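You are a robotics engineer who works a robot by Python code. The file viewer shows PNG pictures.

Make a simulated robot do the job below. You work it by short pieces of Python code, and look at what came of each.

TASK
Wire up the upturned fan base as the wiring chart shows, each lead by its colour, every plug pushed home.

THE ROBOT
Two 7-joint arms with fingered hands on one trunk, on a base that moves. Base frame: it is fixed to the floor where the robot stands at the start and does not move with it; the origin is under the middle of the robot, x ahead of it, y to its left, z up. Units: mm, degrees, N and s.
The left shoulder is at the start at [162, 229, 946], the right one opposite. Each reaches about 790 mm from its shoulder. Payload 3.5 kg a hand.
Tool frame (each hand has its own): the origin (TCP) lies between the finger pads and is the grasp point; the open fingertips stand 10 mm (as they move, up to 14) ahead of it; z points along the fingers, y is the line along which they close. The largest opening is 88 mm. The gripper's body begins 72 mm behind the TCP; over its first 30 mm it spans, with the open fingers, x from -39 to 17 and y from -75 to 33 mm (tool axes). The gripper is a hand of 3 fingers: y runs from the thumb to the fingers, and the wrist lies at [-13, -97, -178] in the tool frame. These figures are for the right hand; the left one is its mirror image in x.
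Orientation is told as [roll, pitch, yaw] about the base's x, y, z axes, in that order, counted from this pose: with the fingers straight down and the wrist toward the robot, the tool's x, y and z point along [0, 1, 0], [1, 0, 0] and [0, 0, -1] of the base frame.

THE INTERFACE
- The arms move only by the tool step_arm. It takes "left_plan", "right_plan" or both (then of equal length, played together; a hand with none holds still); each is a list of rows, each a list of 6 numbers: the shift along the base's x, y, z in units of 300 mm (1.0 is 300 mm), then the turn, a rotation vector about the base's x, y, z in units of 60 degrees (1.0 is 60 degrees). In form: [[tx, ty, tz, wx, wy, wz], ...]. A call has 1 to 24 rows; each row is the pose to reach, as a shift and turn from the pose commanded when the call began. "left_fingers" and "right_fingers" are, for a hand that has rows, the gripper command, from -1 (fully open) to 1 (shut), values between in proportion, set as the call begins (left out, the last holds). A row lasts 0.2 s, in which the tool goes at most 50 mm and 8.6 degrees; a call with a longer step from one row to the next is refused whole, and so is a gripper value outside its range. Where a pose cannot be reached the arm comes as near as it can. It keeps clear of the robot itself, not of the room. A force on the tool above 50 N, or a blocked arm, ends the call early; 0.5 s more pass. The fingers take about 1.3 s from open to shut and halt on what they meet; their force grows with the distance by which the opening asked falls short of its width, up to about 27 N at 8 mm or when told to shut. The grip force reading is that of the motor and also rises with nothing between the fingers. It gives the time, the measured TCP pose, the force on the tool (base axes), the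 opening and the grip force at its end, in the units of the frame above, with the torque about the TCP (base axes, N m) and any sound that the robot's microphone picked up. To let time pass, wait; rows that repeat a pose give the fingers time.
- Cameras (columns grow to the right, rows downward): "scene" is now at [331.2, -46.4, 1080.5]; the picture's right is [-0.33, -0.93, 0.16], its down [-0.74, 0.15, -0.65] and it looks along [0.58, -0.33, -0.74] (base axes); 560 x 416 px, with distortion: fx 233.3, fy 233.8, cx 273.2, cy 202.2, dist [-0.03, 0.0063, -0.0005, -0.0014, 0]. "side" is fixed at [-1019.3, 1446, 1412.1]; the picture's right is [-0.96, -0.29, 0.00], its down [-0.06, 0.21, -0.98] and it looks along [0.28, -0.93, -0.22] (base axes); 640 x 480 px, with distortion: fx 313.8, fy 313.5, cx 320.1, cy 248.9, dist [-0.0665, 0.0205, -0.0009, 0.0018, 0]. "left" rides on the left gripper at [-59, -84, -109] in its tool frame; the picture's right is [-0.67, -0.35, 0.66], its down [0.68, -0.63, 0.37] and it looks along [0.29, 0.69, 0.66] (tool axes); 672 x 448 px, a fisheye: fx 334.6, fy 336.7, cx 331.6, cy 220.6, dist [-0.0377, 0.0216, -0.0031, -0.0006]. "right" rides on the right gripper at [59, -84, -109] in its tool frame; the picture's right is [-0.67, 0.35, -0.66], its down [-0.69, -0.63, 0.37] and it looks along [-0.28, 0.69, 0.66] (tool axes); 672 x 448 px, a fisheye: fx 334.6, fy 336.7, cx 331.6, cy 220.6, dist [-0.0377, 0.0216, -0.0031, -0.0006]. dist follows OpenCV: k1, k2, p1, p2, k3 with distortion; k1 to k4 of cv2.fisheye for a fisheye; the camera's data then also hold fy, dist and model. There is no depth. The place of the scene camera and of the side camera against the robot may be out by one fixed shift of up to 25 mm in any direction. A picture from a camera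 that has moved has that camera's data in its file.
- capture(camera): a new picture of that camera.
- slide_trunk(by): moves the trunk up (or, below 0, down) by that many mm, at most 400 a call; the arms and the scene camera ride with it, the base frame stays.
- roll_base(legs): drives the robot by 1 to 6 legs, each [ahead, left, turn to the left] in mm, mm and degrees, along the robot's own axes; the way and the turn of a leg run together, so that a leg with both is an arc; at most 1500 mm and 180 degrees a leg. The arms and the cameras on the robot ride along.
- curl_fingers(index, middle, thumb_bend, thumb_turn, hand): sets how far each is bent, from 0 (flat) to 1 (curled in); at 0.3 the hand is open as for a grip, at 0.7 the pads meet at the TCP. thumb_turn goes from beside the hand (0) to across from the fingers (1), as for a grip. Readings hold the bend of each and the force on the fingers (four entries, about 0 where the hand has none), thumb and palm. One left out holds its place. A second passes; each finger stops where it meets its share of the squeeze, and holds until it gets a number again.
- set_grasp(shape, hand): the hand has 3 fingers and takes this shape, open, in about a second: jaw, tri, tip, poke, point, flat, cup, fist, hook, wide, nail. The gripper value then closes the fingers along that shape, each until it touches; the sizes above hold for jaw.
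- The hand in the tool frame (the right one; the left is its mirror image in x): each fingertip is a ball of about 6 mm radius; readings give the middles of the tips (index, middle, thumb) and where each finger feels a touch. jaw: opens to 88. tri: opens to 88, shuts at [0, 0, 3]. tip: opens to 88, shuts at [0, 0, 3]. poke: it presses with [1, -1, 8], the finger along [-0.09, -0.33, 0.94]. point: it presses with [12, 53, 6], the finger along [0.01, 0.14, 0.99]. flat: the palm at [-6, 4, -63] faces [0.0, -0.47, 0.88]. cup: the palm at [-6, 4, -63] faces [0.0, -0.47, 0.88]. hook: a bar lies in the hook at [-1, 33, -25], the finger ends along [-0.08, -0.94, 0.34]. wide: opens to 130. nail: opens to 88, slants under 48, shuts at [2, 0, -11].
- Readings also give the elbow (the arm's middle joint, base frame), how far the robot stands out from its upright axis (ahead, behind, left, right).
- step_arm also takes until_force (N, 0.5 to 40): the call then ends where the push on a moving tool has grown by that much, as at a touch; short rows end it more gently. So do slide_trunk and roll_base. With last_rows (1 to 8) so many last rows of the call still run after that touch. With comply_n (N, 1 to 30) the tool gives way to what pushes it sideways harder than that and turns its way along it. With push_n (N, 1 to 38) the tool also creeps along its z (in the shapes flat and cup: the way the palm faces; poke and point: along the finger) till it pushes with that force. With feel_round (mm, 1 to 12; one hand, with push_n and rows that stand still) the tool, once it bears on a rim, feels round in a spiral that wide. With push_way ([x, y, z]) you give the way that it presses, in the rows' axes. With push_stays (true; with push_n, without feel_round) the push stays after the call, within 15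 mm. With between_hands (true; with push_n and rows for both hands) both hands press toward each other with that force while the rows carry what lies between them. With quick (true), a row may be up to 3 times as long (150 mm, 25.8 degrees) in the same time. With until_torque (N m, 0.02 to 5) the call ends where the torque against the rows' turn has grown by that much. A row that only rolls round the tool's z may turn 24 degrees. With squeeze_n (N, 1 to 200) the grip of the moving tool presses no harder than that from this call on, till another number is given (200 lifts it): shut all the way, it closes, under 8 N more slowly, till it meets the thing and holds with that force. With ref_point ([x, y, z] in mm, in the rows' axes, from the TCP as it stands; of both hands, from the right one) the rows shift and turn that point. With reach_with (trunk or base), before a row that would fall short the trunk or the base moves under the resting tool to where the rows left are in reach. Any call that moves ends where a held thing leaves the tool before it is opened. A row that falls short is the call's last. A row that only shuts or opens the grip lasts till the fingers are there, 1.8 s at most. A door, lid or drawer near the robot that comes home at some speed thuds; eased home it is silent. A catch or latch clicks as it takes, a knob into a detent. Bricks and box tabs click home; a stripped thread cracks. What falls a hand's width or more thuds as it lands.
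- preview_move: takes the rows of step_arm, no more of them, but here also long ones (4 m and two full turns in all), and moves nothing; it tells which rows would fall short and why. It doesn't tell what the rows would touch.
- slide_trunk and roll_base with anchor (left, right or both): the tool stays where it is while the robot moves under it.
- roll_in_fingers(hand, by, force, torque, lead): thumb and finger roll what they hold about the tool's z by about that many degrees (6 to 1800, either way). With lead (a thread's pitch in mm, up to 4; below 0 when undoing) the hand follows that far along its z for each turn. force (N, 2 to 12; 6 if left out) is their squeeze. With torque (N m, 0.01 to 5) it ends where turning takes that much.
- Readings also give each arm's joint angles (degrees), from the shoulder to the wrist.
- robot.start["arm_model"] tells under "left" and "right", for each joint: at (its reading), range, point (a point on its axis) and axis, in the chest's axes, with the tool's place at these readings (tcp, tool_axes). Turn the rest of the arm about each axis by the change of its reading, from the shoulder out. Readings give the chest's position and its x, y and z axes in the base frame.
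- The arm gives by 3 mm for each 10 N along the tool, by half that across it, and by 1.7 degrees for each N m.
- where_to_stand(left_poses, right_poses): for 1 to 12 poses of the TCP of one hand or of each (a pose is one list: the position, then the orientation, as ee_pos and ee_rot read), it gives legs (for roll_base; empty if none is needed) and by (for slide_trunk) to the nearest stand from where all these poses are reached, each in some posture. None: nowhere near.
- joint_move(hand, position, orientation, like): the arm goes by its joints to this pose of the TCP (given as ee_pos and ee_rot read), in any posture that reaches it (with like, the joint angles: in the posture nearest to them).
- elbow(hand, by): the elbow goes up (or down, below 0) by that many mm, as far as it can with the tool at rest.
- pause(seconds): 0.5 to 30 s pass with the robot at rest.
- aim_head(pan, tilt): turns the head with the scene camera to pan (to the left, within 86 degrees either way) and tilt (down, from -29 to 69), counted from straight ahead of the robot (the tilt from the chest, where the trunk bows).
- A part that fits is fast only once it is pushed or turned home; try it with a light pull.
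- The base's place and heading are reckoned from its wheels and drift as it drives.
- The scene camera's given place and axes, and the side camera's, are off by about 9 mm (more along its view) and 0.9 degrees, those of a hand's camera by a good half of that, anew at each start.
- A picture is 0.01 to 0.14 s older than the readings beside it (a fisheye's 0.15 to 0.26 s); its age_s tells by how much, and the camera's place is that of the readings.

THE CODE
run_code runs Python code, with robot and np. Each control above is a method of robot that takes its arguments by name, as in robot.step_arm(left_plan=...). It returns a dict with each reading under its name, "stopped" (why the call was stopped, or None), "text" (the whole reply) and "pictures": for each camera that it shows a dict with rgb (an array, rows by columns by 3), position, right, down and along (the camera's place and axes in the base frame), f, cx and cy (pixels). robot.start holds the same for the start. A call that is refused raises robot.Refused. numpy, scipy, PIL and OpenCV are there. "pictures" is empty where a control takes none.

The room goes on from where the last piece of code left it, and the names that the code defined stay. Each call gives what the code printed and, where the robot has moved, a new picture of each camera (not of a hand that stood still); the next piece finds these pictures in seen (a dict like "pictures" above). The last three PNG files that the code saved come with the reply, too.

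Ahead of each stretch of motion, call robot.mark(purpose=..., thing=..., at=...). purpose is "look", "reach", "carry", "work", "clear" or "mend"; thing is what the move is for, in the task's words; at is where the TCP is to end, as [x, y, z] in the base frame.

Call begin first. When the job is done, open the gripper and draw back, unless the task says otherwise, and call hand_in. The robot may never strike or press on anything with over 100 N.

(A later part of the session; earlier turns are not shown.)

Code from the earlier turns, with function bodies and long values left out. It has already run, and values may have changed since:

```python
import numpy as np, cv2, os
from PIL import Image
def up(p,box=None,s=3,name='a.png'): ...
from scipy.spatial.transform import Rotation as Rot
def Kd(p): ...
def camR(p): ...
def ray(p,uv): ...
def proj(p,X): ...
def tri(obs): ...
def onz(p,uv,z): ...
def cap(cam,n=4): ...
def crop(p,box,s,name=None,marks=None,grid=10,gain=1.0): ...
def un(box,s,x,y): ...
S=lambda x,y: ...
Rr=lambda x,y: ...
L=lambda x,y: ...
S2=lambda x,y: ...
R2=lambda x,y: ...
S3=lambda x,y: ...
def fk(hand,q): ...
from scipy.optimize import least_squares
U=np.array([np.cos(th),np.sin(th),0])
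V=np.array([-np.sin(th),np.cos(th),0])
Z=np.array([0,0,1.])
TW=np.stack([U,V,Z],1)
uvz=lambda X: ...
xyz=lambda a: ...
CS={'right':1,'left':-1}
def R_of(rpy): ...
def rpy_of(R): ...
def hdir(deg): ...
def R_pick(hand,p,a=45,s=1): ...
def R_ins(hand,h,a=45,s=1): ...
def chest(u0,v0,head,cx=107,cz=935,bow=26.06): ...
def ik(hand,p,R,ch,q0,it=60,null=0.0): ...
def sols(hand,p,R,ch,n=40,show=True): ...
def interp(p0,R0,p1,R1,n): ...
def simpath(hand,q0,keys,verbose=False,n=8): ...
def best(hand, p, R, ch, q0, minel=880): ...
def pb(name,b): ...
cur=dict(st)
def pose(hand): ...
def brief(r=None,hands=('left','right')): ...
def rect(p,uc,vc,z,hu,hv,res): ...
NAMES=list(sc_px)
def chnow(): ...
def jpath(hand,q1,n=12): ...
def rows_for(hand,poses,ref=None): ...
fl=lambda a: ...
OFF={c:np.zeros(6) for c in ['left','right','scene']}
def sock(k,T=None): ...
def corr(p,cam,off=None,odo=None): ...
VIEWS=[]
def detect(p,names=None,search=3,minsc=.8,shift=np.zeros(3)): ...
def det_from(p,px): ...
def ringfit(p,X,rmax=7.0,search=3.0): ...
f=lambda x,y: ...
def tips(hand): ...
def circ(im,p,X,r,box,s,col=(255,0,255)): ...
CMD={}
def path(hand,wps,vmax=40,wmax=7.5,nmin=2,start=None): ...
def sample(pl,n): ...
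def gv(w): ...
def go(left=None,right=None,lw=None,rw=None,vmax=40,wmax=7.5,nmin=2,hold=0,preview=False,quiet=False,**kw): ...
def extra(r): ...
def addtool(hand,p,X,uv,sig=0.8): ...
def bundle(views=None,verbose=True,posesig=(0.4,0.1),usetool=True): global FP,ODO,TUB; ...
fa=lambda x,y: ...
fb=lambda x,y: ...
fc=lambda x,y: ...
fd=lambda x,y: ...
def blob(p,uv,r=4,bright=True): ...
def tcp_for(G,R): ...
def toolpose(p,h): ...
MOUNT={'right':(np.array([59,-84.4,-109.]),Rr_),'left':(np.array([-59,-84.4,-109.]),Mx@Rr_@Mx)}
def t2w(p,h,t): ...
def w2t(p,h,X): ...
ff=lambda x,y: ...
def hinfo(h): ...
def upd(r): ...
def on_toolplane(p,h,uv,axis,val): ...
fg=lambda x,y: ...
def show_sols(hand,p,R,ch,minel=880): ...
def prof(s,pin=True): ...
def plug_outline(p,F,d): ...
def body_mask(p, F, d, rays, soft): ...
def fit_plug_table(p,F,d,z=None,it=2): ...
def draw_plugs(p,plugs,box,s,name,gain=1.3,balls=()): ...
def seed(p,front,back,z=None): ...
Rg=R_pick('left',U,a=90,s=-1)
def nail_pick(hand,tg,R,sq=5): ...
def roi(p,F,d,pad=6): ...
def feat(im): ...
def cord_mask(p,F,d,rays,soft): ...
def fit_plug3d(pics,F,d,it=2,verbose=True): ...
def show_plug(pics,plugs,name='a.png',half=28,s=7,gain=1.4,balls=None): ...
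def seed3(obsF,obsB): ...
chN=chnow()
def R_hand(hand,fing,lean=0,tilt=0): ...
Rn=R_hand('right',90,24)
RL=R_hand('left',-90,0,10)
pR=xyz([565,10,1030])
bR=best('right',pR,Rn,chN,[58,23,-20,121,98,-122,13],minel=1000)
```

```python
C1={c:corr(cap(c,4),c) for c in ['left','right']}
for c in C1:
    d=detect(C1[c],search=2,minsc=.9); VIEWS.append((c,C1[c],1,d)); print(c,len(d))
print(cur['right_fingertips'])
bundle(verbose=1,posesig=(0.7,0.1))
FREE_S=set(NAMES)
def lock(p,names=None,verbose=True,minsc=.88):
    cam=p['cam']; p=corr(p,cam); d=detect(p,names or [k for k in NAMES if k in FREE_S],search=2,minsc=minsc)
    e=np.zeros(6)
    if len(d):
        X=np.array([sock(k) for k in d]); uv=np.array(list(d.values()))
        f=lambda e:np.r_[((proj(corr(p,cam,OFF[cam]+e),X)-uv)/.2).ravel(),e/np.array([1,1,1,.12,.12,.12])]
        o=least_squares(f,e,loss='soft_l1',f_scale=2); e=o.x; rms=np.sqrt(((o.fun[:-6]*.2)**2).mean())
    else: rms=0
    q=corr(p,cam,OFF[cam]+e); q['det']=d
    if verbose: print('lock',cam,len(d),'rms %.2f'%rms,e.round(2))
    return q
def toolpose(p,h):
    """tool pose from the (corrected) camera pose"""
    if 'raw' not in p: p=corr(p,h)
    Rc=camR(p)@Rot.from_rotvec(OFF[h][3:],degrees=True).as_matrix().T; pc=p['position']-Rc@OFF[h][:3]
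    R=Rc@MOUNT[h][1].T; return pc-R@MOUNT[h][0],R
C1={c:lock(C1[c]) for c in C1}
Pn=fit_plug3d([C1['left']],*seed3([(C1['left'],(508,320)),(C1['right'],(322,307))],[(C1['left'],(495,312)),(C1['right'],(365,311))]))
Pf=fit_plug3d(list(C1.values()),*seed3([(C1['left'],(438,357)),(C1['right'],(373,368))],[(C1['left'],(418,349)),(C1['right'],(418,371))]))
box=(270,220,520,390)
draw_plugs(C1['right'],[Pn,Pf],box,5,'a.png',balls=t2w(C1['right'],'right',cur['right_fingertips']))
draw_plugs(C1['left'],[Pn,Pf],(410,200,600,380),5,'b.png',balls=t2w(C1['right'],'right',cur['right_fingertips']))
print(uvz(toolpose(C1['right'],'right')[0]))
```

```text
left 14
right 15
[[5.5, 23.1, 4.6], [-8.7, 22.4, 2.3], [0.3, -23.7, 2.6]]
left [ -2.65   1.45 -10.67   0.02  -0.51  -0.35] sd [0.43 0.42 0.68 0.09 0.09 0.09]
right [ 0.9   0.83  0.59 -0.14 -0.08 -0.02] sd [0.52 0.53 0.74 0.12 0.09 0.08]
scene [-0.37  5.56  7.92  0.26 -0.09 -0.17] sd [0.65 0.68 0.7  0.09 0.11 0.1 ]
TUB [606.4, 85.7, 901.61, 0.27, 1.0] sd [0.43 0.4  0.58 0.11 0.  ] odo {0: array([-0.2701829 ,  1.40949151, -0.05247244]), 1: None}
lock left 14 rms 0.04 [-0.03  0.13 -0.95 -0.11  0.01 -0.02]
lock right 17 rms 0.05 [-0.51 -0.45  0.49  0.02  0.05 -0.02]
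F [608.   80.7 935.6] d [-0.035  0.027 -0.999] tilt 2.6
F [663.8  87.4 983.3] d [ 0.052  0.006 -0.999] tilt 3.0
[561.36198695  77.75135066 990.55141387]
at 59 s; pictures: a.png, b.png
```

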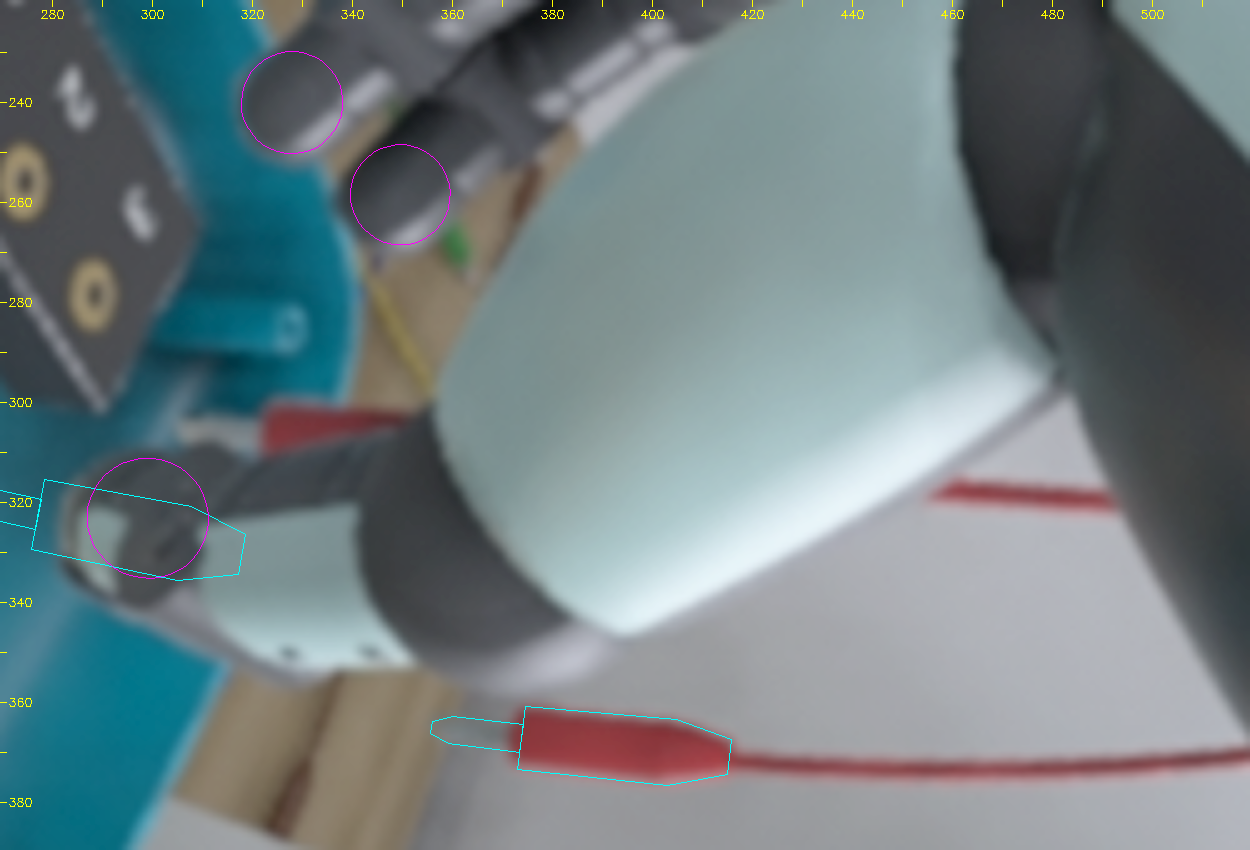

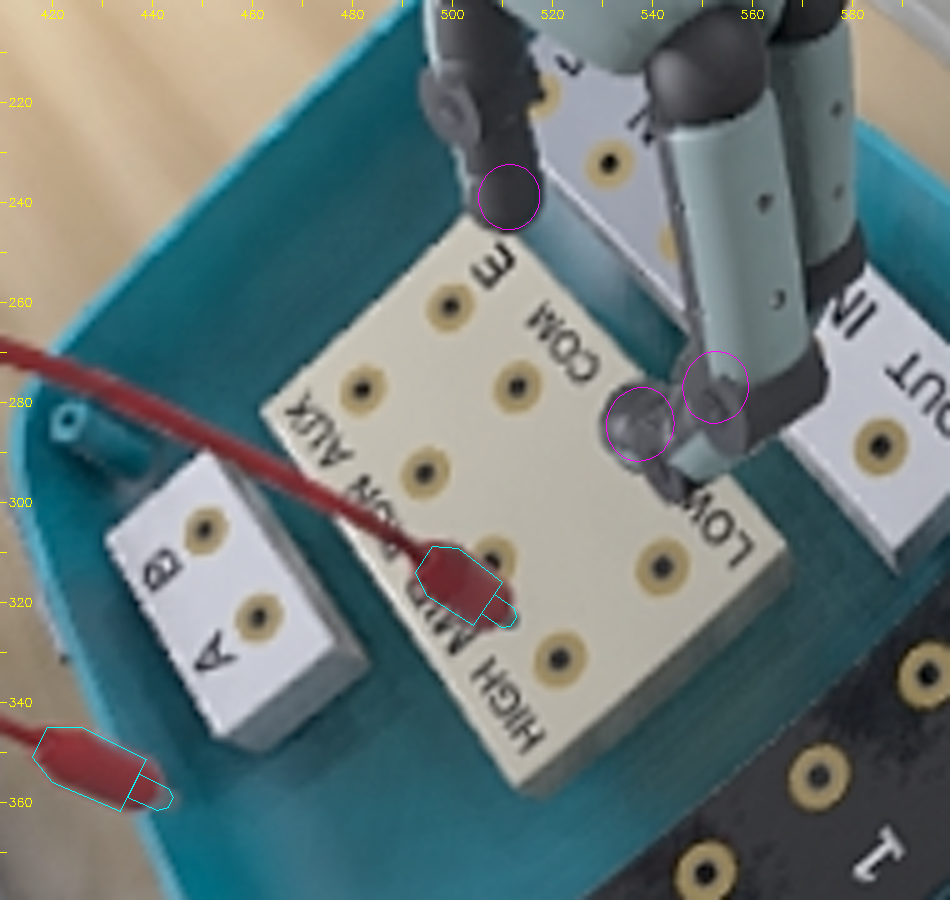

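```python
Fn,e=tri([(C1['left'],proj(C1['left'],Pn[0])),(C1['right'],(323.5,306.3))]); print(uvz(Fn),e)
GC={'right':np.array([-1.7,1.3,3.0]),'left':np.array([1.7,1.3,3.0])}  # plug axis in the tripod
G=Fn+Z*16
tp,Rt=toolpose(C1['right'],'right')
tgt=CMD['right'][0]+(G-(tp+Rt@GC['right'])); print(uvz(tgt))
robot.mark(purpose='reach',thing='red lead, first plug',at=fl(tgt))
r=go(right=[(tgt,Rn)],vmax=14,hold=2)
C2={c:lock(corr(cap(c,3),c)) for c in ['left','right']}
def both(C,plugs,X,s=6,half=(50,32),balls=True,h='right',gain=1.4):
    ims=[]
    for c in (h,'left' if h=='right' else 'right'):
        p=C[c]; cc=proj(p,X); hh=half[0] if c==h else half[1]
        x0=int(np.clip(cc[0]-hh,0,p['rgb'].shape[1]-2*hh)); y0=int(np.clip(cc[1]-hh,0,p['rgb'].shape[0]-2*hh))
        ims.append(cv2.resize(draw_plugs(p,plugs,(x0,y0,x0+2*hh,y0+2*hh),600/(2*hh),None,gain,balls=t2w(C[h],h,cur[h+'_fingertips']) if balls else ()),(600,600)))
    Image.fromarray(np.hstack(ims)).save('a.png')
both(C2,[(Fn,-Z)],G); print(w2t(C2['right'],'right',G))
```

```text
[604.56729658  93.82499617 965.51446888] [0.4, 0.4]
[602.42352503  92.76688664 982.99629275]
right uvz [601.3  92.3 983.5] rot [-23.9, -0.1, 67.1] F [-0.1 -0.2  0.2] w 32.4 gf 0.1 q [ 70.  44. -40. 123.  94. -90.  12.] el [ 489. -259. 1030.]
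lock left 9 rms 0.04 [-0.24  0.39 -0.89 -0.11  0.   -0.02]
lock right 17 rms 0.05 [ 0.24 -0.03 -0.48  0.03  0.    0.01]
[-1.47687006  0.1657111   3.06592216]
at 60 s; pictures: scene, right, side, a.png
```

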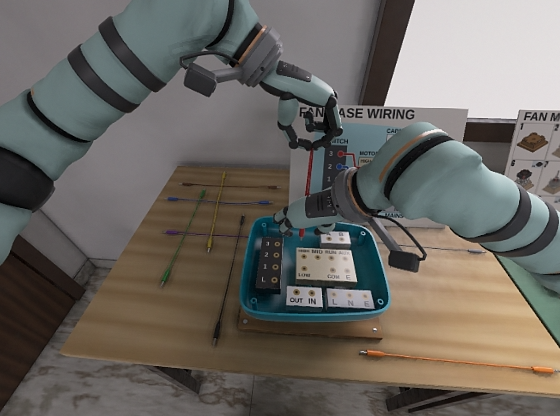

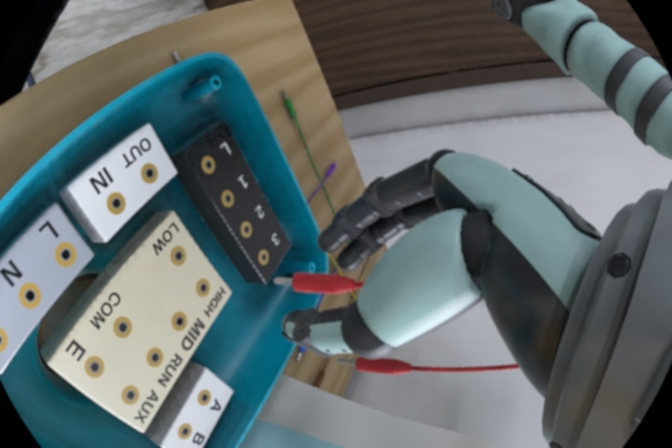

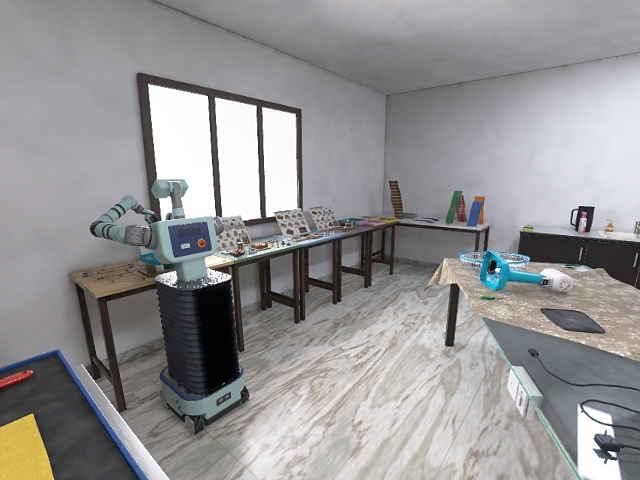

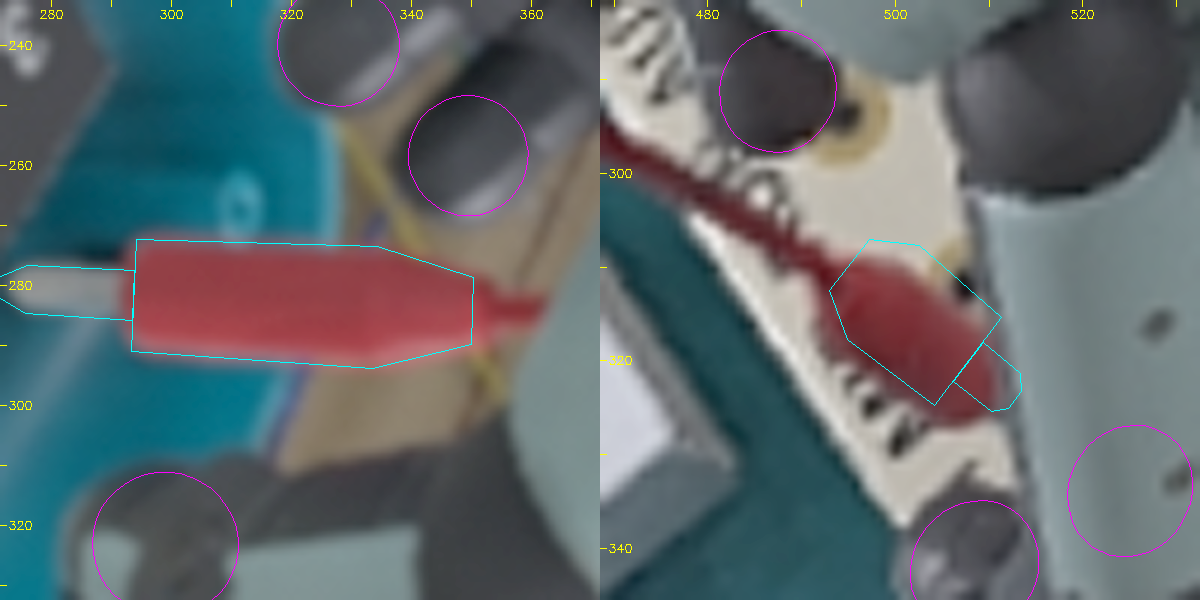

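```python
r=upd(robot.step_arm(right_plan=[[0]*6]*8,right_fingers=1,squeeze_n=15)); brief(r,['right']); hinfo('right'); extra(r)
C3={c:lock(corr(cap(c,3),c)) for c in ['left','right']}
both(C3,[(Fn,-Z)],G)
```

```text
right uvz [601.3  92.2 983.5] rot [-23.9, -0.1, 67.1] F [ 0.3  1.  -1. ] w 0.0 gf 6.9 q [ 70.  44. -40. 123.  94. -90.  12.] el [ 489. -259. 1030.]
{'grip_width': 0.0, 'grip_force': 6.9, 'finger forces': [0.1, 5.5, 0.0, 0.0, 7.6, 0.1], 'fingertips': [[4.5, -1.9, 2.2], [-8.9, 8.2, 4.3], [1.0, -5.9, 2.6]], 'touch': [None, [-6.7, 4.8, 4.1], [0.4, -2.7, 2.2]]}
right joints allow a turn about the tool's z of: [90.0, -40.0]
lock left 10 rms 0.04 [-0.17  0.29 -0.84 -0.1   0.01 -0.03]
lock right 17 rms 0.05 [ 0.14 -0.15 -0.65  0.02  0.03  0.01]
at 63 s; pictures: scene, right, side, a.png
```

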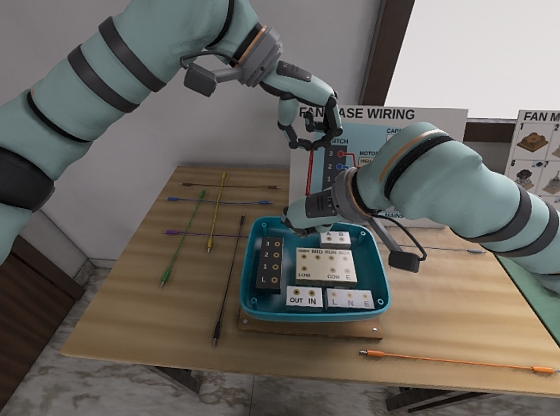

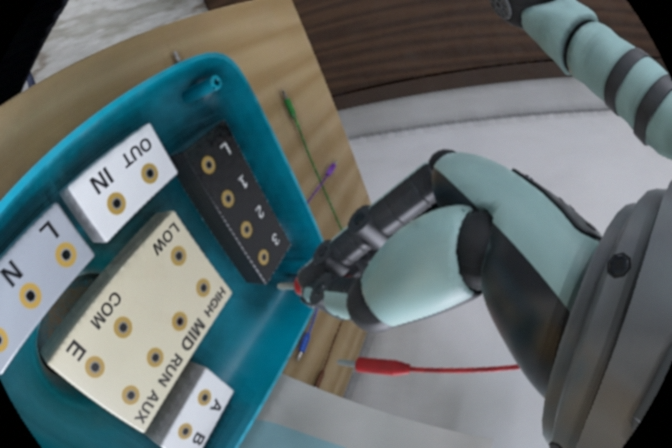

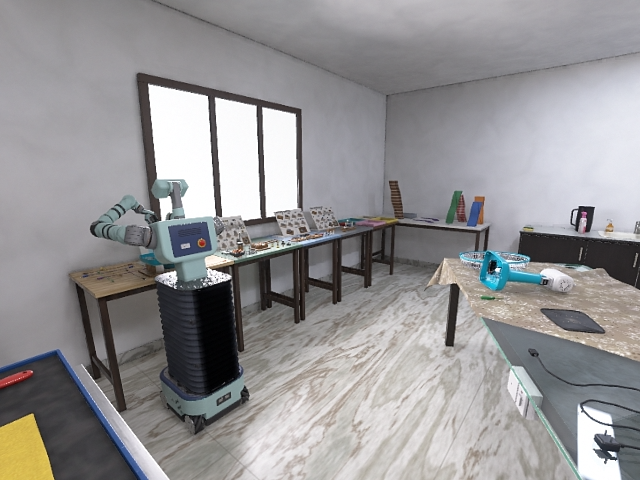

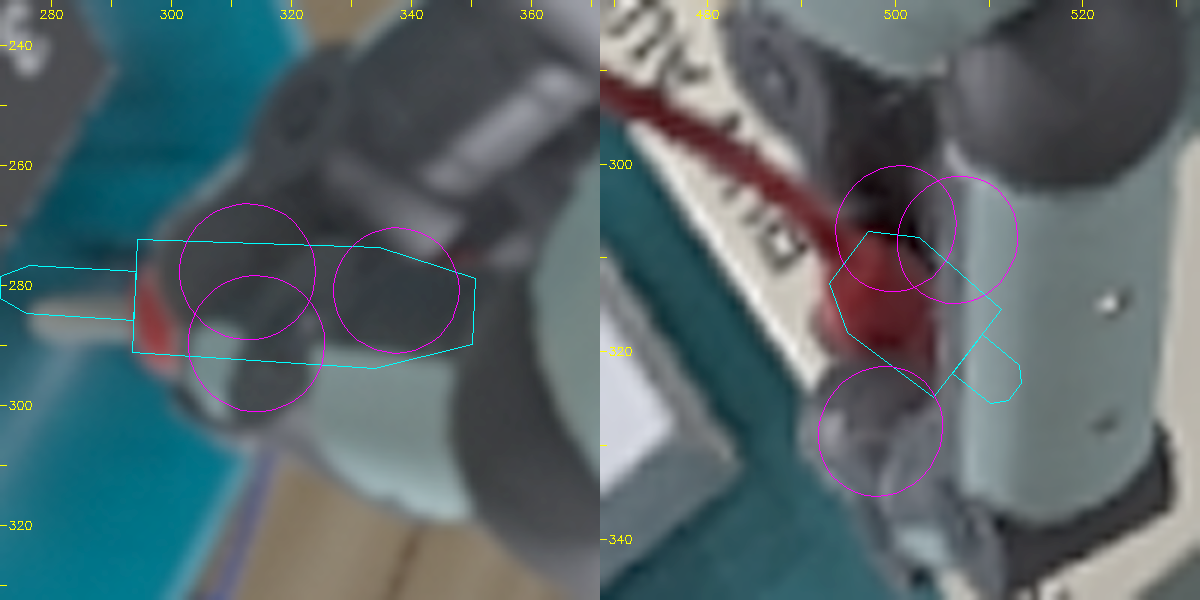

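```python
C3['scene']=lock(corr(cap('scene',4),'scene'),minsc=.8)
def zoom(items,name='a.png',size=440,gain=1.4):
    ims=[]
    for p,X,hh,plugs in items:
        cc=proj(p,X) if len(X)==3 else X
        x0=int(np.clip(cc[0]-hh,0,p['rgb'].shape[1]-2*hh)); y0=int(np.clip(cc[1]-hh,0,p['rgb'].shape[0]-2*hh))
        s=size/(2*hh); im=crop(p,(x0,y0,x0+2*hh,y0+2*hh),s,gain=gain,grid=5 if hh<=22 else 10)
        for F,d in plugs:
            for pl in plug_outline(p,F,d): cv2.polylines(im,[((pl-[x0,y0]+.5)*s).astype(np.int32)],True,(0,255,255),1)
        ims.append(cv2.resize(im,(size,size))); print('box',(x0,y0),'scale',round(s,2),'at x',size*(len(ims)-1))
    Image.fromarray(np.hstack(ims)).save(name)
zoom([(C3['right'],Fn-Z*4,22,[]),(C3['left'],Fn+Z*24,22,[]),(C3['scene'],Fn+Z*5,22,[])])
```

```text
lock scene 18 rms 0.08 [ 0.56  0.5  -0.42 -0.06  0.1  -0.01]
box (265, 259) scale 10.0 at x 0
box (475, 290) scale 10.0 at x 440
box (279, 211) scale 10.0 at x 880
at 63 s; pictures: a.png
```

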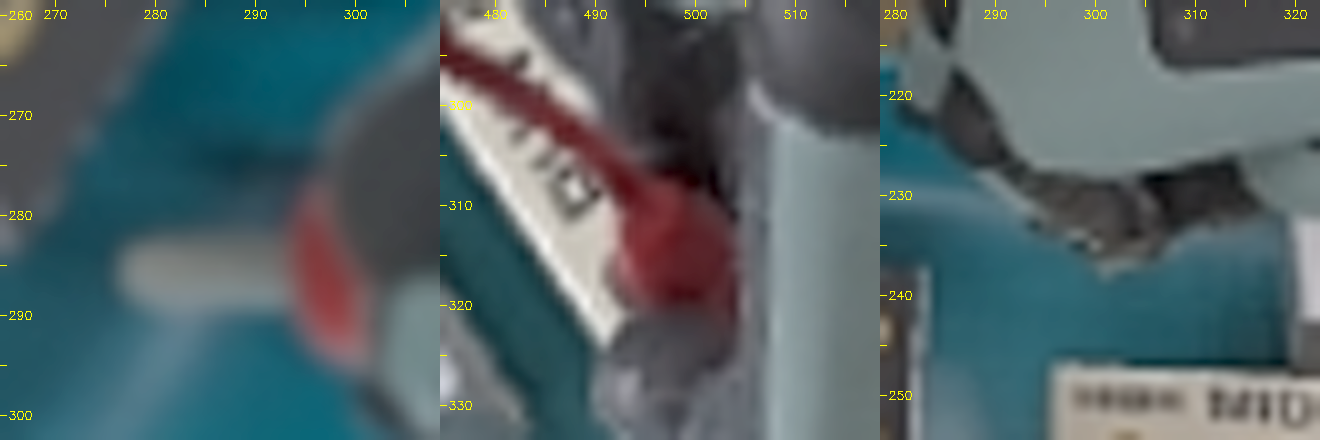

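```python
def contact_point(h):
    t=np.array(cur[h+'_fingertips']); ff=cur[h+'_finger forces']; fs=[ff[0],ff[1],ff[4]]; tc=cur.get(h+'_touch') or [None]*3
    fing=[i for i in (0,1) if fs[i]>1]
    if not fing: return None
    w=np.array([fs[i] for i in fing]); fc=(t[fing]*w[:,None]).sum(0)/w.sum()
    if len(fing)==1: return (fc+t[2])/2
    m=t[:2].mean(0); half=np.linalg.norm((t[0]-t[1])[:2])/2; dep=np.sqrt(max(8.7**2-half**2,1))
    return np.array([m[0],((m[1]-dep)+(t[2][1]+8.4))/2,(m[2]+t[2][2])/2])
def fit_inhand(h,pR,tip,base,F0,d0,others=(),sig_ax=0.7,sig_tilt=6,cp=None):
    cp=contact_point(h) if cp is None else cp; Cw=t2w(pR,h,cp)
    a=np.cross(d0,[1,.3,.1]); a/=np.linalg.norm(a); b=np.cross(d0,a)
    def mk(x):
        d=d0+a*x[3]+b*x[4]; return F0+x[:3],d/np.linalg.norm(d)
    def res(x):
        F,d=mk(x); T=proj(pR,F+d*13.6); Bs=proj(pR,F+d*3); t=(T-Bs)/np.linalg.norm(T-Bs); n=np.array([-t[1],t[0]])
        out=[(T-tip)/.5,[n@(Bs-base)/.35],np.cross(Cw-F,d)/.8,[((F-d*16)-(F0-d0*16))@d0/sig_ax],x[3:]/np.radians(sig_tilt)]
        for p,s,uv,sg in others: out.append((proj(p,F-d*s)-uv)/sg)
        return np.concatenate(out)
    o=least_squares(res,np.zeros(5)); F,d=mk(o.x); cov=np.linalg.inv(o.jac.T@o.jac)
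    Jt=np.c_[np.eye(3),a*14,b*14]; sd=np.sqrt(np.diag(TW.T@Jt@cov@Jt.T@TW))
    print('chi2 %.1f'%(o.fun@o.fun),'tip',uvz(F+14*d).round(2),'sd',sd.round(2),'d',uvz(d).round(3),'tilt %.1f'%np.degrees(np.arccos(-d[2])),'grip at %.1f'%((F-Cw)@d))
    return F,d
print(contact_point('right'))
Fh,dh=fit_inhand('right',C3['right'],(276,285.8),(290,285.8),Fn,-Z,others=[(C3['left'],30,(495,310),.8)])
Fh2,dh2=fit_inhand('right',C3['right'],(276,285.8),(290,285.8),Fn,-Z)
zoom([(C3['right'],Fn-Z*4,22,[(Fh,dh)]),(C3['left'],Fn+Z*24,22,[(Fh,dh)])])
```

```text
[-3.95  1.15  3.45]
chi2 2.6 tip [608.77  93.96 951.59] sd [0.66 0.59 0.64] d [ 0.087 -0.001 -0.996] tilt 5.0 grip at 16.7
chi2 0.4 tip [608.67  93.9  951.62] sd [0.72 0.61 0.67] d [ 0.058 -0.023 -0.998] tilt 3.6 grip at 16.6
box (265, 259) scale 10.0 at x 0
box (475, 290) scale 10.0 at x 440
at 63 s; pictures: a.png
```

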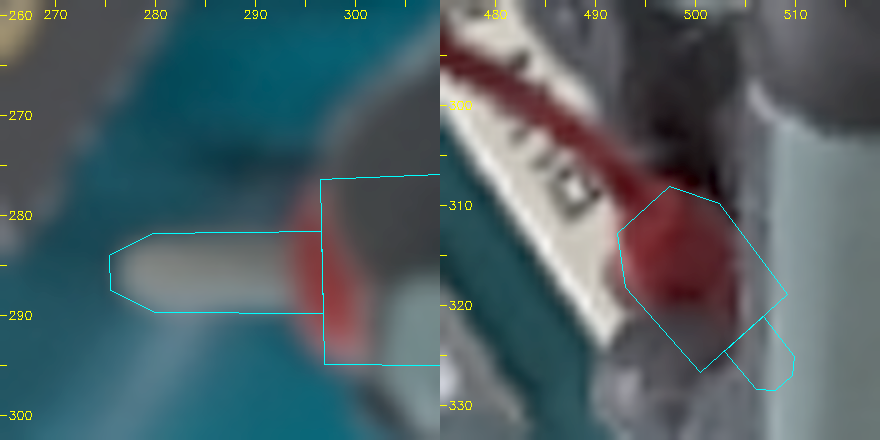

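```python
def align(h,F,d,tip_to,gain=1.0):
    p0,R0=CMD.get(h) or pose(h); ax=np.cross(d,-Z); ang=np.arcsin(np.linalg.norm(ax))*gain
    dR=Rot.from_rotvec(ax/max(np.linalg.norm(ax),1e-9)*ang).as_matrix(); tip=F+14*d
    return tip_to+dR@(p0-tip),dR@R0
def to_tool(p,h,F,d):
    a,R=toolpose(p,h); return R.T@(F-a),R.T@d
def from_tool(p,h,Ft,dt):
    a,R=toolpose(p,h); return a+R@Ft,R@dt
INH=to_tool(C3['right'],'right',Fh,dh); print(INH)
pt,Rt=align('right',Fh,dh,sock('HIGH')+Z*4,.9)
robot.mark(purpose='carry',thing='red plug to HIGH',at=fl(pt))
pl=CMD['left'][0]+xyz([-2,-4,-62])
r=go(right=[(pt,Rt)],left=[(pl,RL)],vmax=16,hold=2); hinfo('right')
C4={c:lock(corr(cap(c,3),c)) for c in ['left','right']}
Fp,dp=from_tool(C4['right'],'right',*INH); print(uvz(Fp+14*dp-sock('HIGH')))
zoom([(C4['right'],Fp+dp*8,22,[(Fp,dp)]),(C4['left'],Fp+Z*10,30,[(Fp,dp)])],size=600)
```

```text
(array([ 2.14458796,  0.41475114, 18.9698895 ]), array([ 0.32745389, -0.0038523 ,  0.94485931]))
left uvz [ 638.4   83.  1050.5] rot [0.3, -10.1, -113.5] F [0.5 0.3 0.1] w 0.0 gf 5.3 q [ 86.  40. -45.  93. 126. -83.   1.] el [ 516.  438. 1101.]
right uvz [601.5  83.5 936.3] rot [-19.4, 0.1, 67.0] F [ 0.1 -0.1 -1. ] w 0.0 gf 6.8 q [ 64.  44. -41. 121.  93. -88.   8.] el [ 474. -265. 1002.]
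{'grip_width': 0.0, 'grip_force': 6.8, 'finger forces': [0.1, 5.2, 0.0, 0.0, 7.7, 0.0], 'fingertips': [[4.5, -1.9, 2.2], [-9.9, 8.0, 4.9], [-0.3, -5.8, 1.9]], 'touch': [None, [-7.8, 4.5, 4.7], [-0.8, -3.2, 2.8]]}
lock left 12 rms 0.05 [-0.14  0.35 -1.3  -0.05  0.04  0.04]
lock right 16 rms 0.08 [ 0.59 -0.33 -0.86  0.05  0.01  0.05]
[-0.68741374 -0.79108807  3.68633219]
box (262, 263) scale 13.64 at x 0
box (461, 278) scale 10.0 at x 600
at 65 s; pictures: scene, right, left, side, a.png
```

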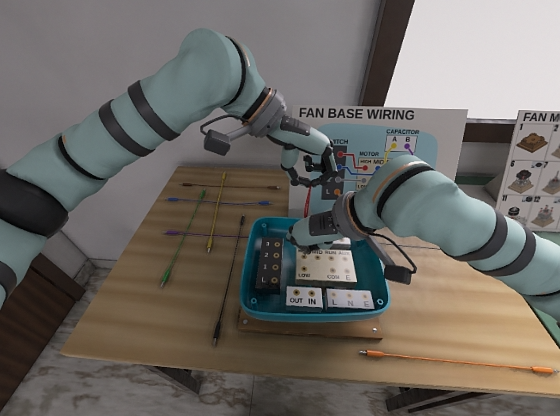

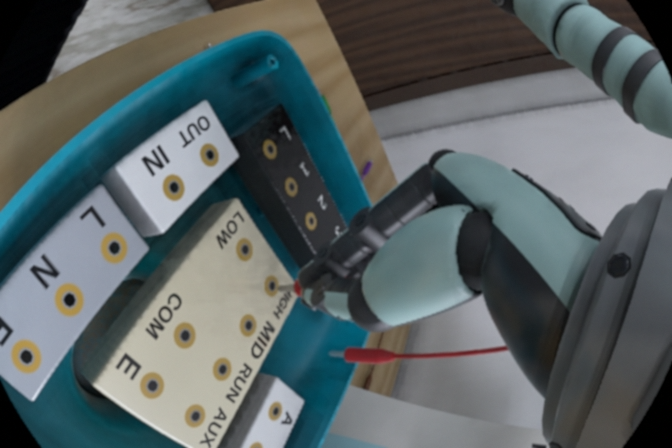

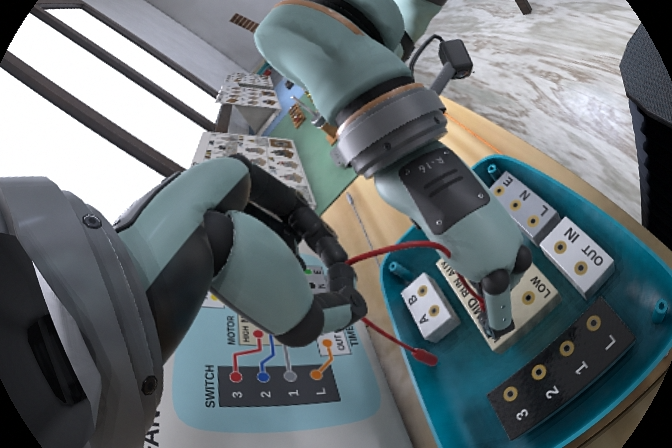

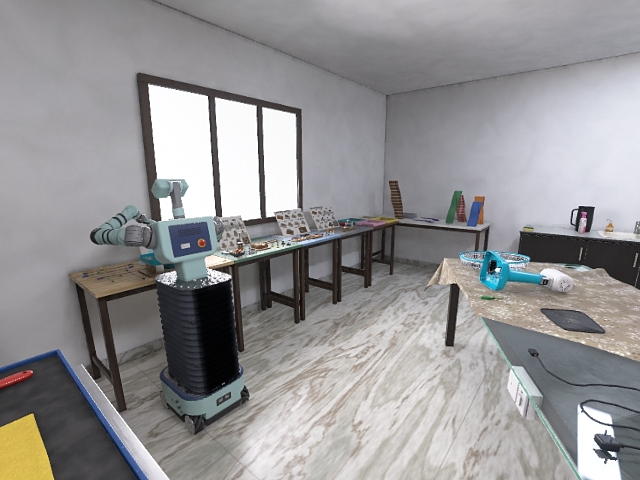

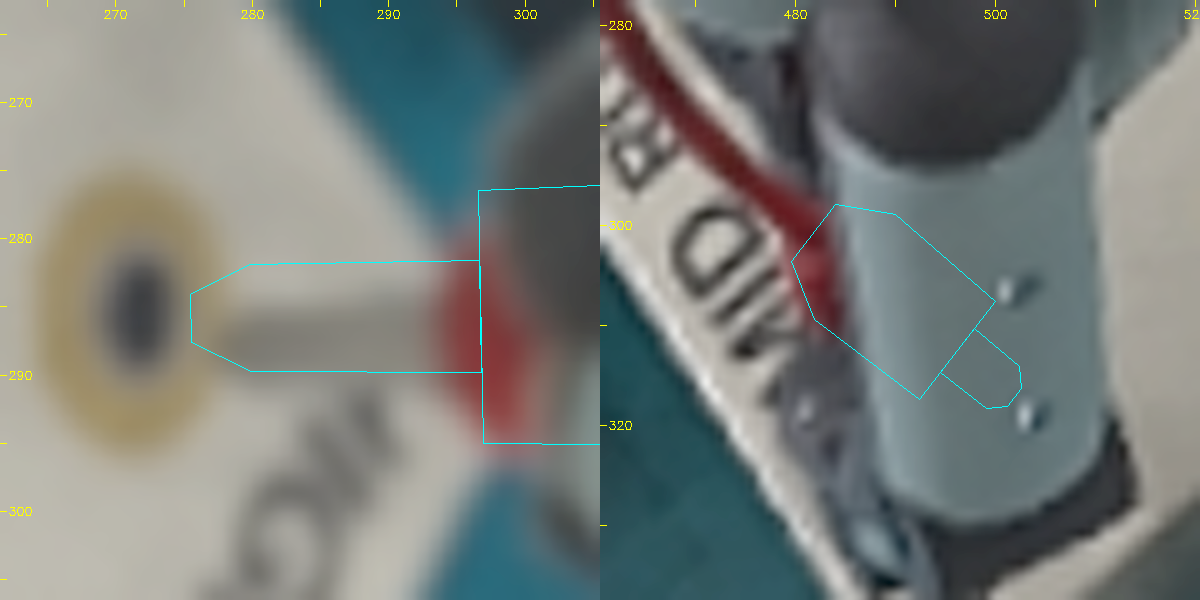

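```python
Fh,dh=fit_inhand('right',C4['right'],(276.5,288.3),(290,287.8),Fp,dp,sig_tilt=3)
print(uvz(Fh+14*dh-sock('HIGH')))
pt,Rt=align('right',Fh,dh,sock('HIGH'),0)
robot.mark(purpose='work',thing='red plug into HIGH',at=fl(pt-Z*14))
p0=pose('right')[0]
r=go(right=[(pt+Z*2,Rt),(pt-Z*20,Rt)],vmax=3,until_force=8); hinfo('right'); extra(r)
print('tip depth',(pt-pose('right')[0])[2], 'lateral',uvz(pose('right')[0]-pt).round(1))
C5={'right':lock(corr(cap('right',3),'right'))}
zoom([(C5['right'],sock('HIGH')+Z*5,26,[(sock('HIGH'),-Z)])],size=520)
```

```text
chi2 0.7 tip [606.93  84.38 905.13] sd [0.61 0.55 0.65] d [-0.003 -0.038 -0.999] tilt 2.2 grip at 17.3
[ 0.52986407 -1.32174209  3.51433951]
STOPPED: stopped in row 9 (right hand): the force on the tool changed by as much as was asked; the commanded pose now lies on the row's line, as far along as the tool got
right uvz [602.3  84.8 922.6] rot [-19.5, 0.1, 67.0] F [ 0.2 -2.3  2.6] w 0.0 gf 14.9 q [ 62.  43. -42. 120.  90. -86.   6.] el [ 468. -268.  992.]
{'grip_width': 0.0, 'grip_force': 14.9, 'finger forces': [0.1, 12.1, 0.0, 0.0, 18.5, 0.1], 'fingertips': [[4.2, -7.0, 0.7], [-8.6, 8.5, 4.5], [-2.4, -6.6, 1.9]], 'touch': [None, [-7.0, 6.2, 3.6], [-1.2, -2.8, 2.2]]}
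right joints allow a turn about the tool's z of: [130.0, -30.0]
stopped in row 9 (right hand): the force on the tool changed by as much as was asked; the commanded pose now lies on the row's line, as far along as the tool got
tip depth 11.29964217414556 lateral [  0.3  -1.  -11.3]
lock right 15 rms 0.08 [-0.23 -0.21 -2.1   0.08  0.06  0.04]
box (275, 261) scale 10.0 at x 0
at 67 s; pictures: scene, right, side, a.png
```

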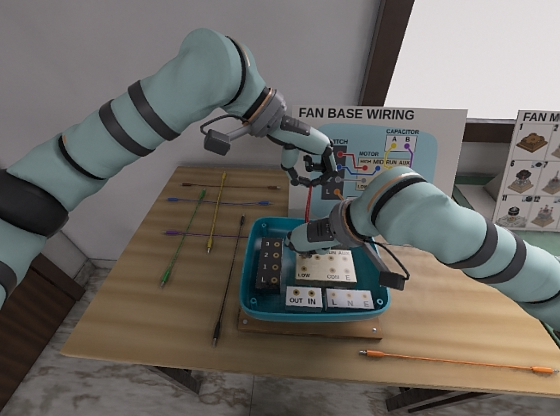

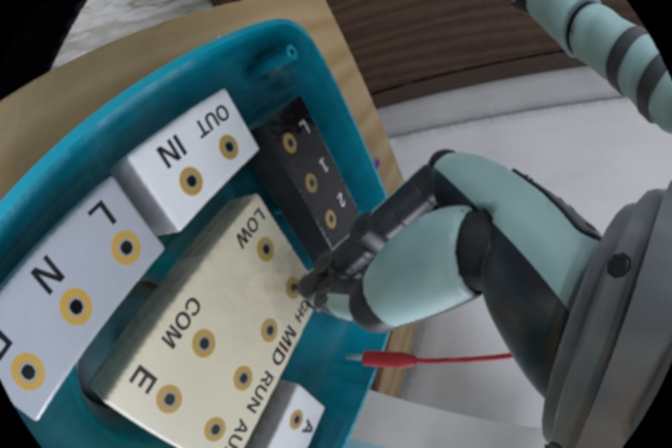

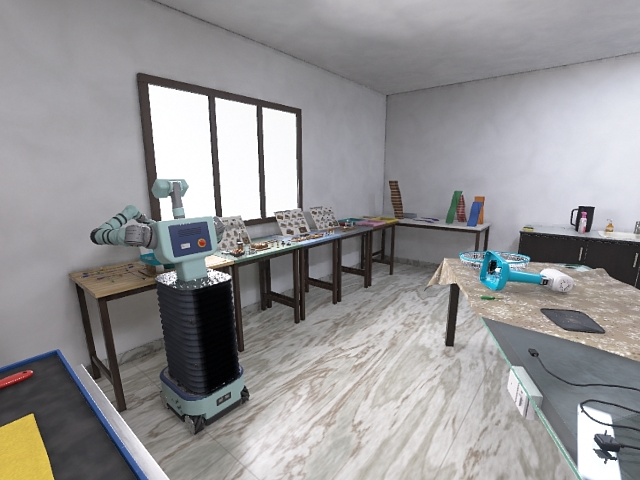

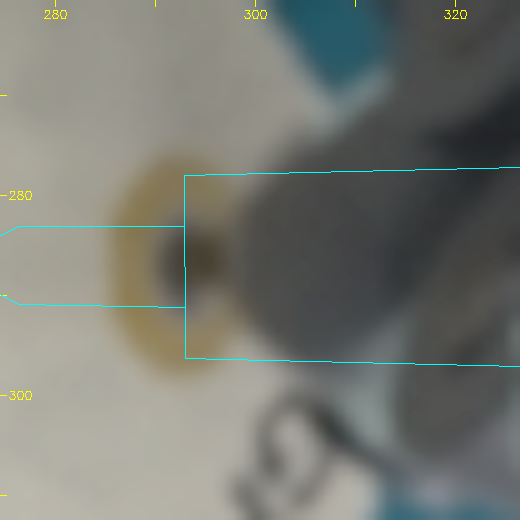

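```python
r=upd(robot.pause(seconds=0.5)); brief(r,['right']); hinfo('right')
C5={c:lock(corr(cap(c,4),c),minsc=.8) for c in ['right','left','scene']}
S_=sock('HIGH')
zoom([(C5['right'],S_+Z*5,22,[]),(C5['left'],S_+Z*25,22,[(S_,-Z)]),(C5['scene'],S_+Z*5,16,[(S_,-Z)])],gain=1.6)
print(uvz(t2w(C5['right'],'right',cur['right_fingertips'])-S_).round(1))
```

```text
right uvz [602.4  84.8 922.7] rot [-19.5, 0.1, 67.0] F [ 1.  -2.   1.5] w 0.0 gf 15.0 q [ 62.  43. -42. 120.  90. -86.   6.] el [ 468. -268.  992.]
{'grip_width': 0.0, 'grip_force': 15.0, 'finger forces': [0.0, 11.9, 0.0, 0.1, 18.6, 0.0], 'fingertips': [[4.2, -7.0, 0.7], [-8.6, 8.5, 4.5], [-2.4, -6.6, 1.9]], 'touch': [None, [-7.0, 5.4, 4.1], [-1.3, -2.7, 2.3]]}
lock right 15 rms 0.08 [ 0.02 -0.41 -2.12  0.04  0.07  0.01]
lock left 12 rms 0.05 [-0.15  0.24 -1.26 -0.04  0.05  0.03]
lock scene 15 rms 0.08 [ 0.73  0.57 -0.2  -0.05  0.07 -0.03]
box (277, 265) scale 10.0 at x 0
box (470, 289) scale 10.0 at x 440
box (287, 238) scale 13.75 at x 880
[[-8.4 -6.8 19.4]
 [ 4.9  8.7 20.1]
 [-1.8 -6.4 20.5]]
at 68 s; pictures: scene, side, a.png
```

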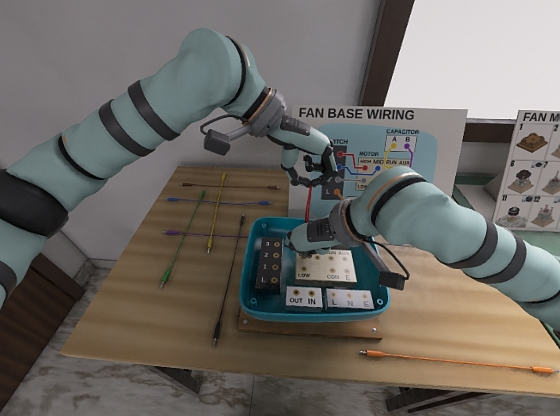

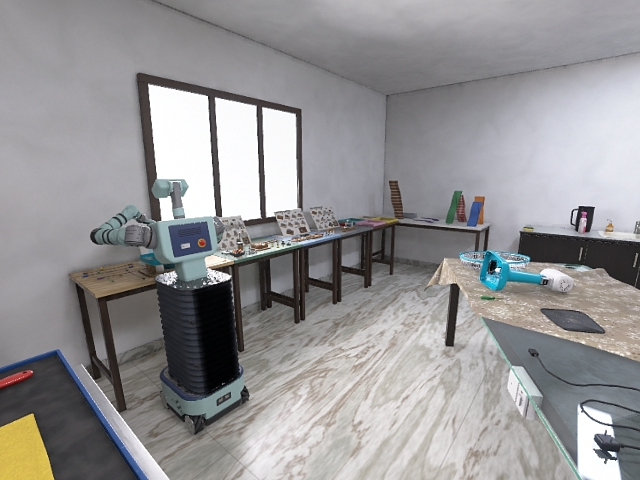

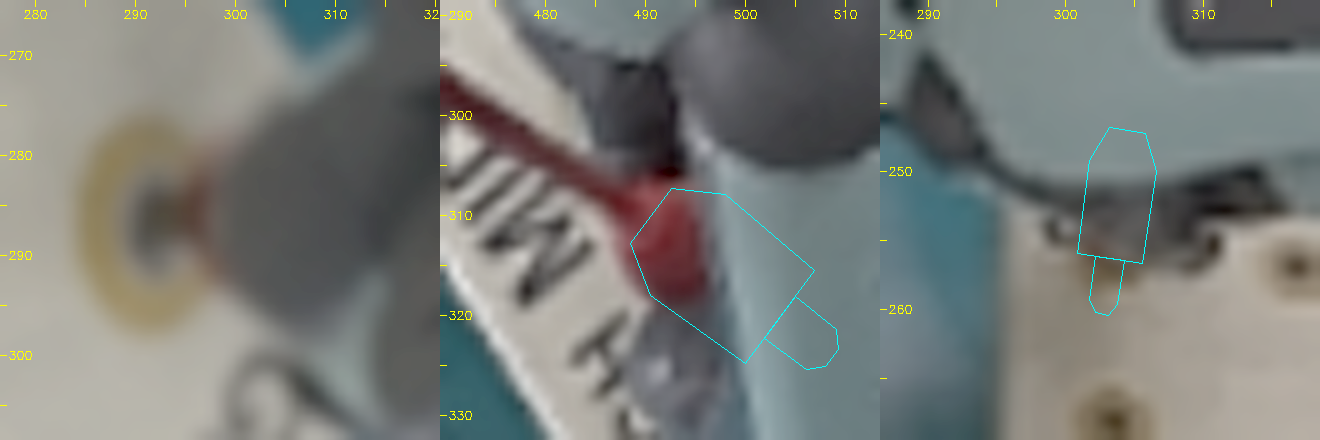

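```python
p,R=pose('right')
r=go(right=[(p-Z*10,R)],vmax=2,until_force=18); hinfo('right'); extra(r)
print('tip depth',(pt-pose('right')[0])[2])
C5={'right':lock(corr(cap('right',3),'right'))}
zoom([(C5['right'],S_+Z*5,22,[])],gain=1.6)
```

```text
OFF TARGET right [-1.6  0.6  6. ] []
STOPPED: short
right uvz [600.9  85.5 918.7] rot [-19.7, 0.0, 66.9] F [ 1.1 -4.  15.2] w 0.0 gf 15.0 q [ 61.  42. -42. 120.  89. -86.   5.] el [ 468. -266.  988.]
{'grip_width': 0.0, 'grip_force': 15.0, 'finger forces': [0.0, 12.3, 0.1, 0.1, 21.2, 0.0], 'fingertips': [[4.2, -7.0, 0.7], [-8.6, 8.5, 4.5], [-2.4, -6.6, 1.9]], 'touch': [None, [-6.5, 6.0, 2.6], [-3.1, -3.1, 2.2]]}
right joints allow a turn about the tool's z of: [120.0, -30.0]
tip depth 15.199642174145538
lock right 14 rms 0.08 [-0.35 -0.31 -1.44  0.02  0.04  0.01]
box (284, 265) scale 10.0 at x 0
at 69 s; pictures: scene, right, side, a.png
```

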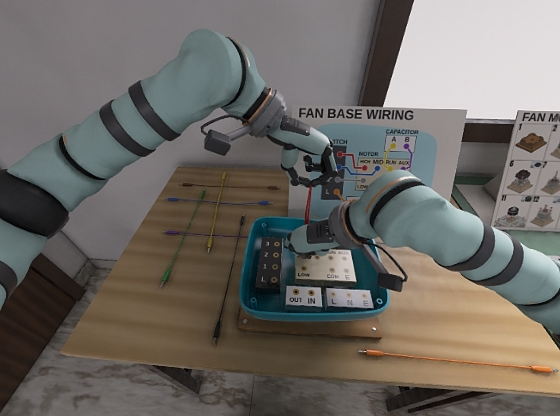

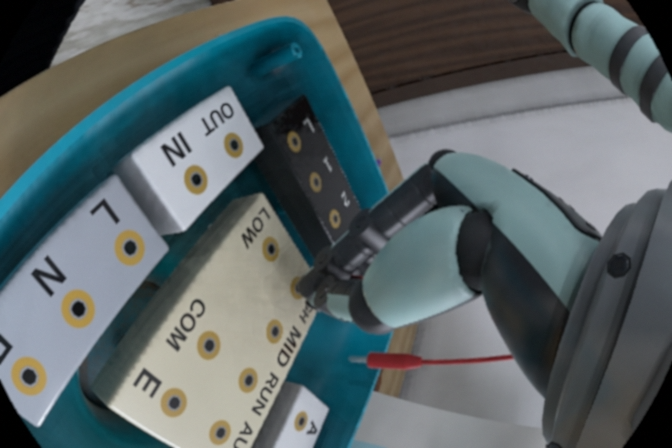

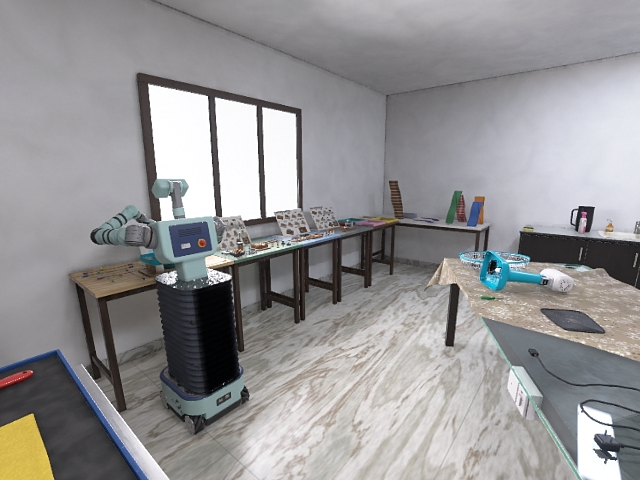

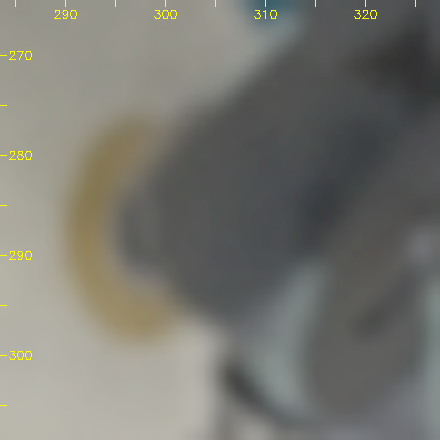

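```python
print(r['text'][-900:])
C6={c:lock(corr(cap(c,4),c),minsc=.8) for c in ['right','left']}
zoom([(C4['left'],S_+Z*33,14,[]),(C5['right'] if False else C6['left'],S_+Z*30,14,[(S_+Z*4,-Z)]),(C6['right'],S_+Z*3,14,[])],gain=1.7)
for hh in (26,30,34,38): print(hh,proj(C6['left'],S_+Z*hh).round(1))
print(proj(C6['left'],np.array([S_+Z*34+U*2,S_+Z*34+V*2])).round(1))
print(uvz(t2w(C6['right'],'right',cur['right_fingertips'])-S_).round(1))
```

```text
lbow: [648.2, 201.9, 1099.2]
right_ee_pos: [586.5, -156.1, 918.7]
right_ee_rot: [-19.7, 0.0, 66.9]
right_force: [-0.5, -4.1, 15.2]
right_ft_torque: [-0.03, -0.11, 0.01]
right_grip_width: 0.0
right_grip_force: 15.0
right_shape: jaw
right_bend: [0.74, 0.67, 0.69, 1.0]
right_finger forces: [0.0, 12.3, 0.1, 0.1, 21.2, 0.0]
right_fingertips: [[4.2, -7.0, 0.7], [-8.6, 8.5, 4.5], [-2.4, -6.6, 1.9]]
right_touch: [-, [-6.5, 6.0, 2.6], [-3.1, -3.1, 2.2]]
right_joint angles: [61.2, 42.4, -41.8, 120.2, 89.4, -85.7, 5.4]
right_elbow: [326.4, -427.7, 987.5]
right joints allow a turn about the tool's z of: [120.0, -30.0]
trunk travel left (down, up): [-191.0, 264.0]
robot x, y, heading: [175.5, 45.1, -22.8]
stands out: [560.0, 247.0, 400.0, 450.0]
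chest position: [200.6, 33.5, 1111.4]
chest axes: [[0.9066, -0.379, -0.1855], [0.3859, 0.9226, 0.001], [0.1707, -0.0724, 0.9826]]
head pan, tilt: [4.1, 33.0]
lock right 15 rms 0.08 [-0.36 -0.31 -1.44  0.02  0.04  0.01]
lock left 12 rms 0.05 [ 0.48 -0.15  0.65 -0.02  0.05  0.02]
box (474, 294) scale 15.71 at x 0
box (476, 297) scale 15.71 at x 440
box (288, 273) scale 15.71 at x 880
26 [492.1 312.6]
30 [490.2 311.1]
34 [488.2 309.6]
38 [486.2 308.1]
[[486.1 311.5]
 [489.6 311.6]]
[[-8.7 -6.7 15.8]
 [ 4.6  8.8 16.6]
 [-2.1 -6.3 16.9]]
at 69 s; pictures: a.png
```

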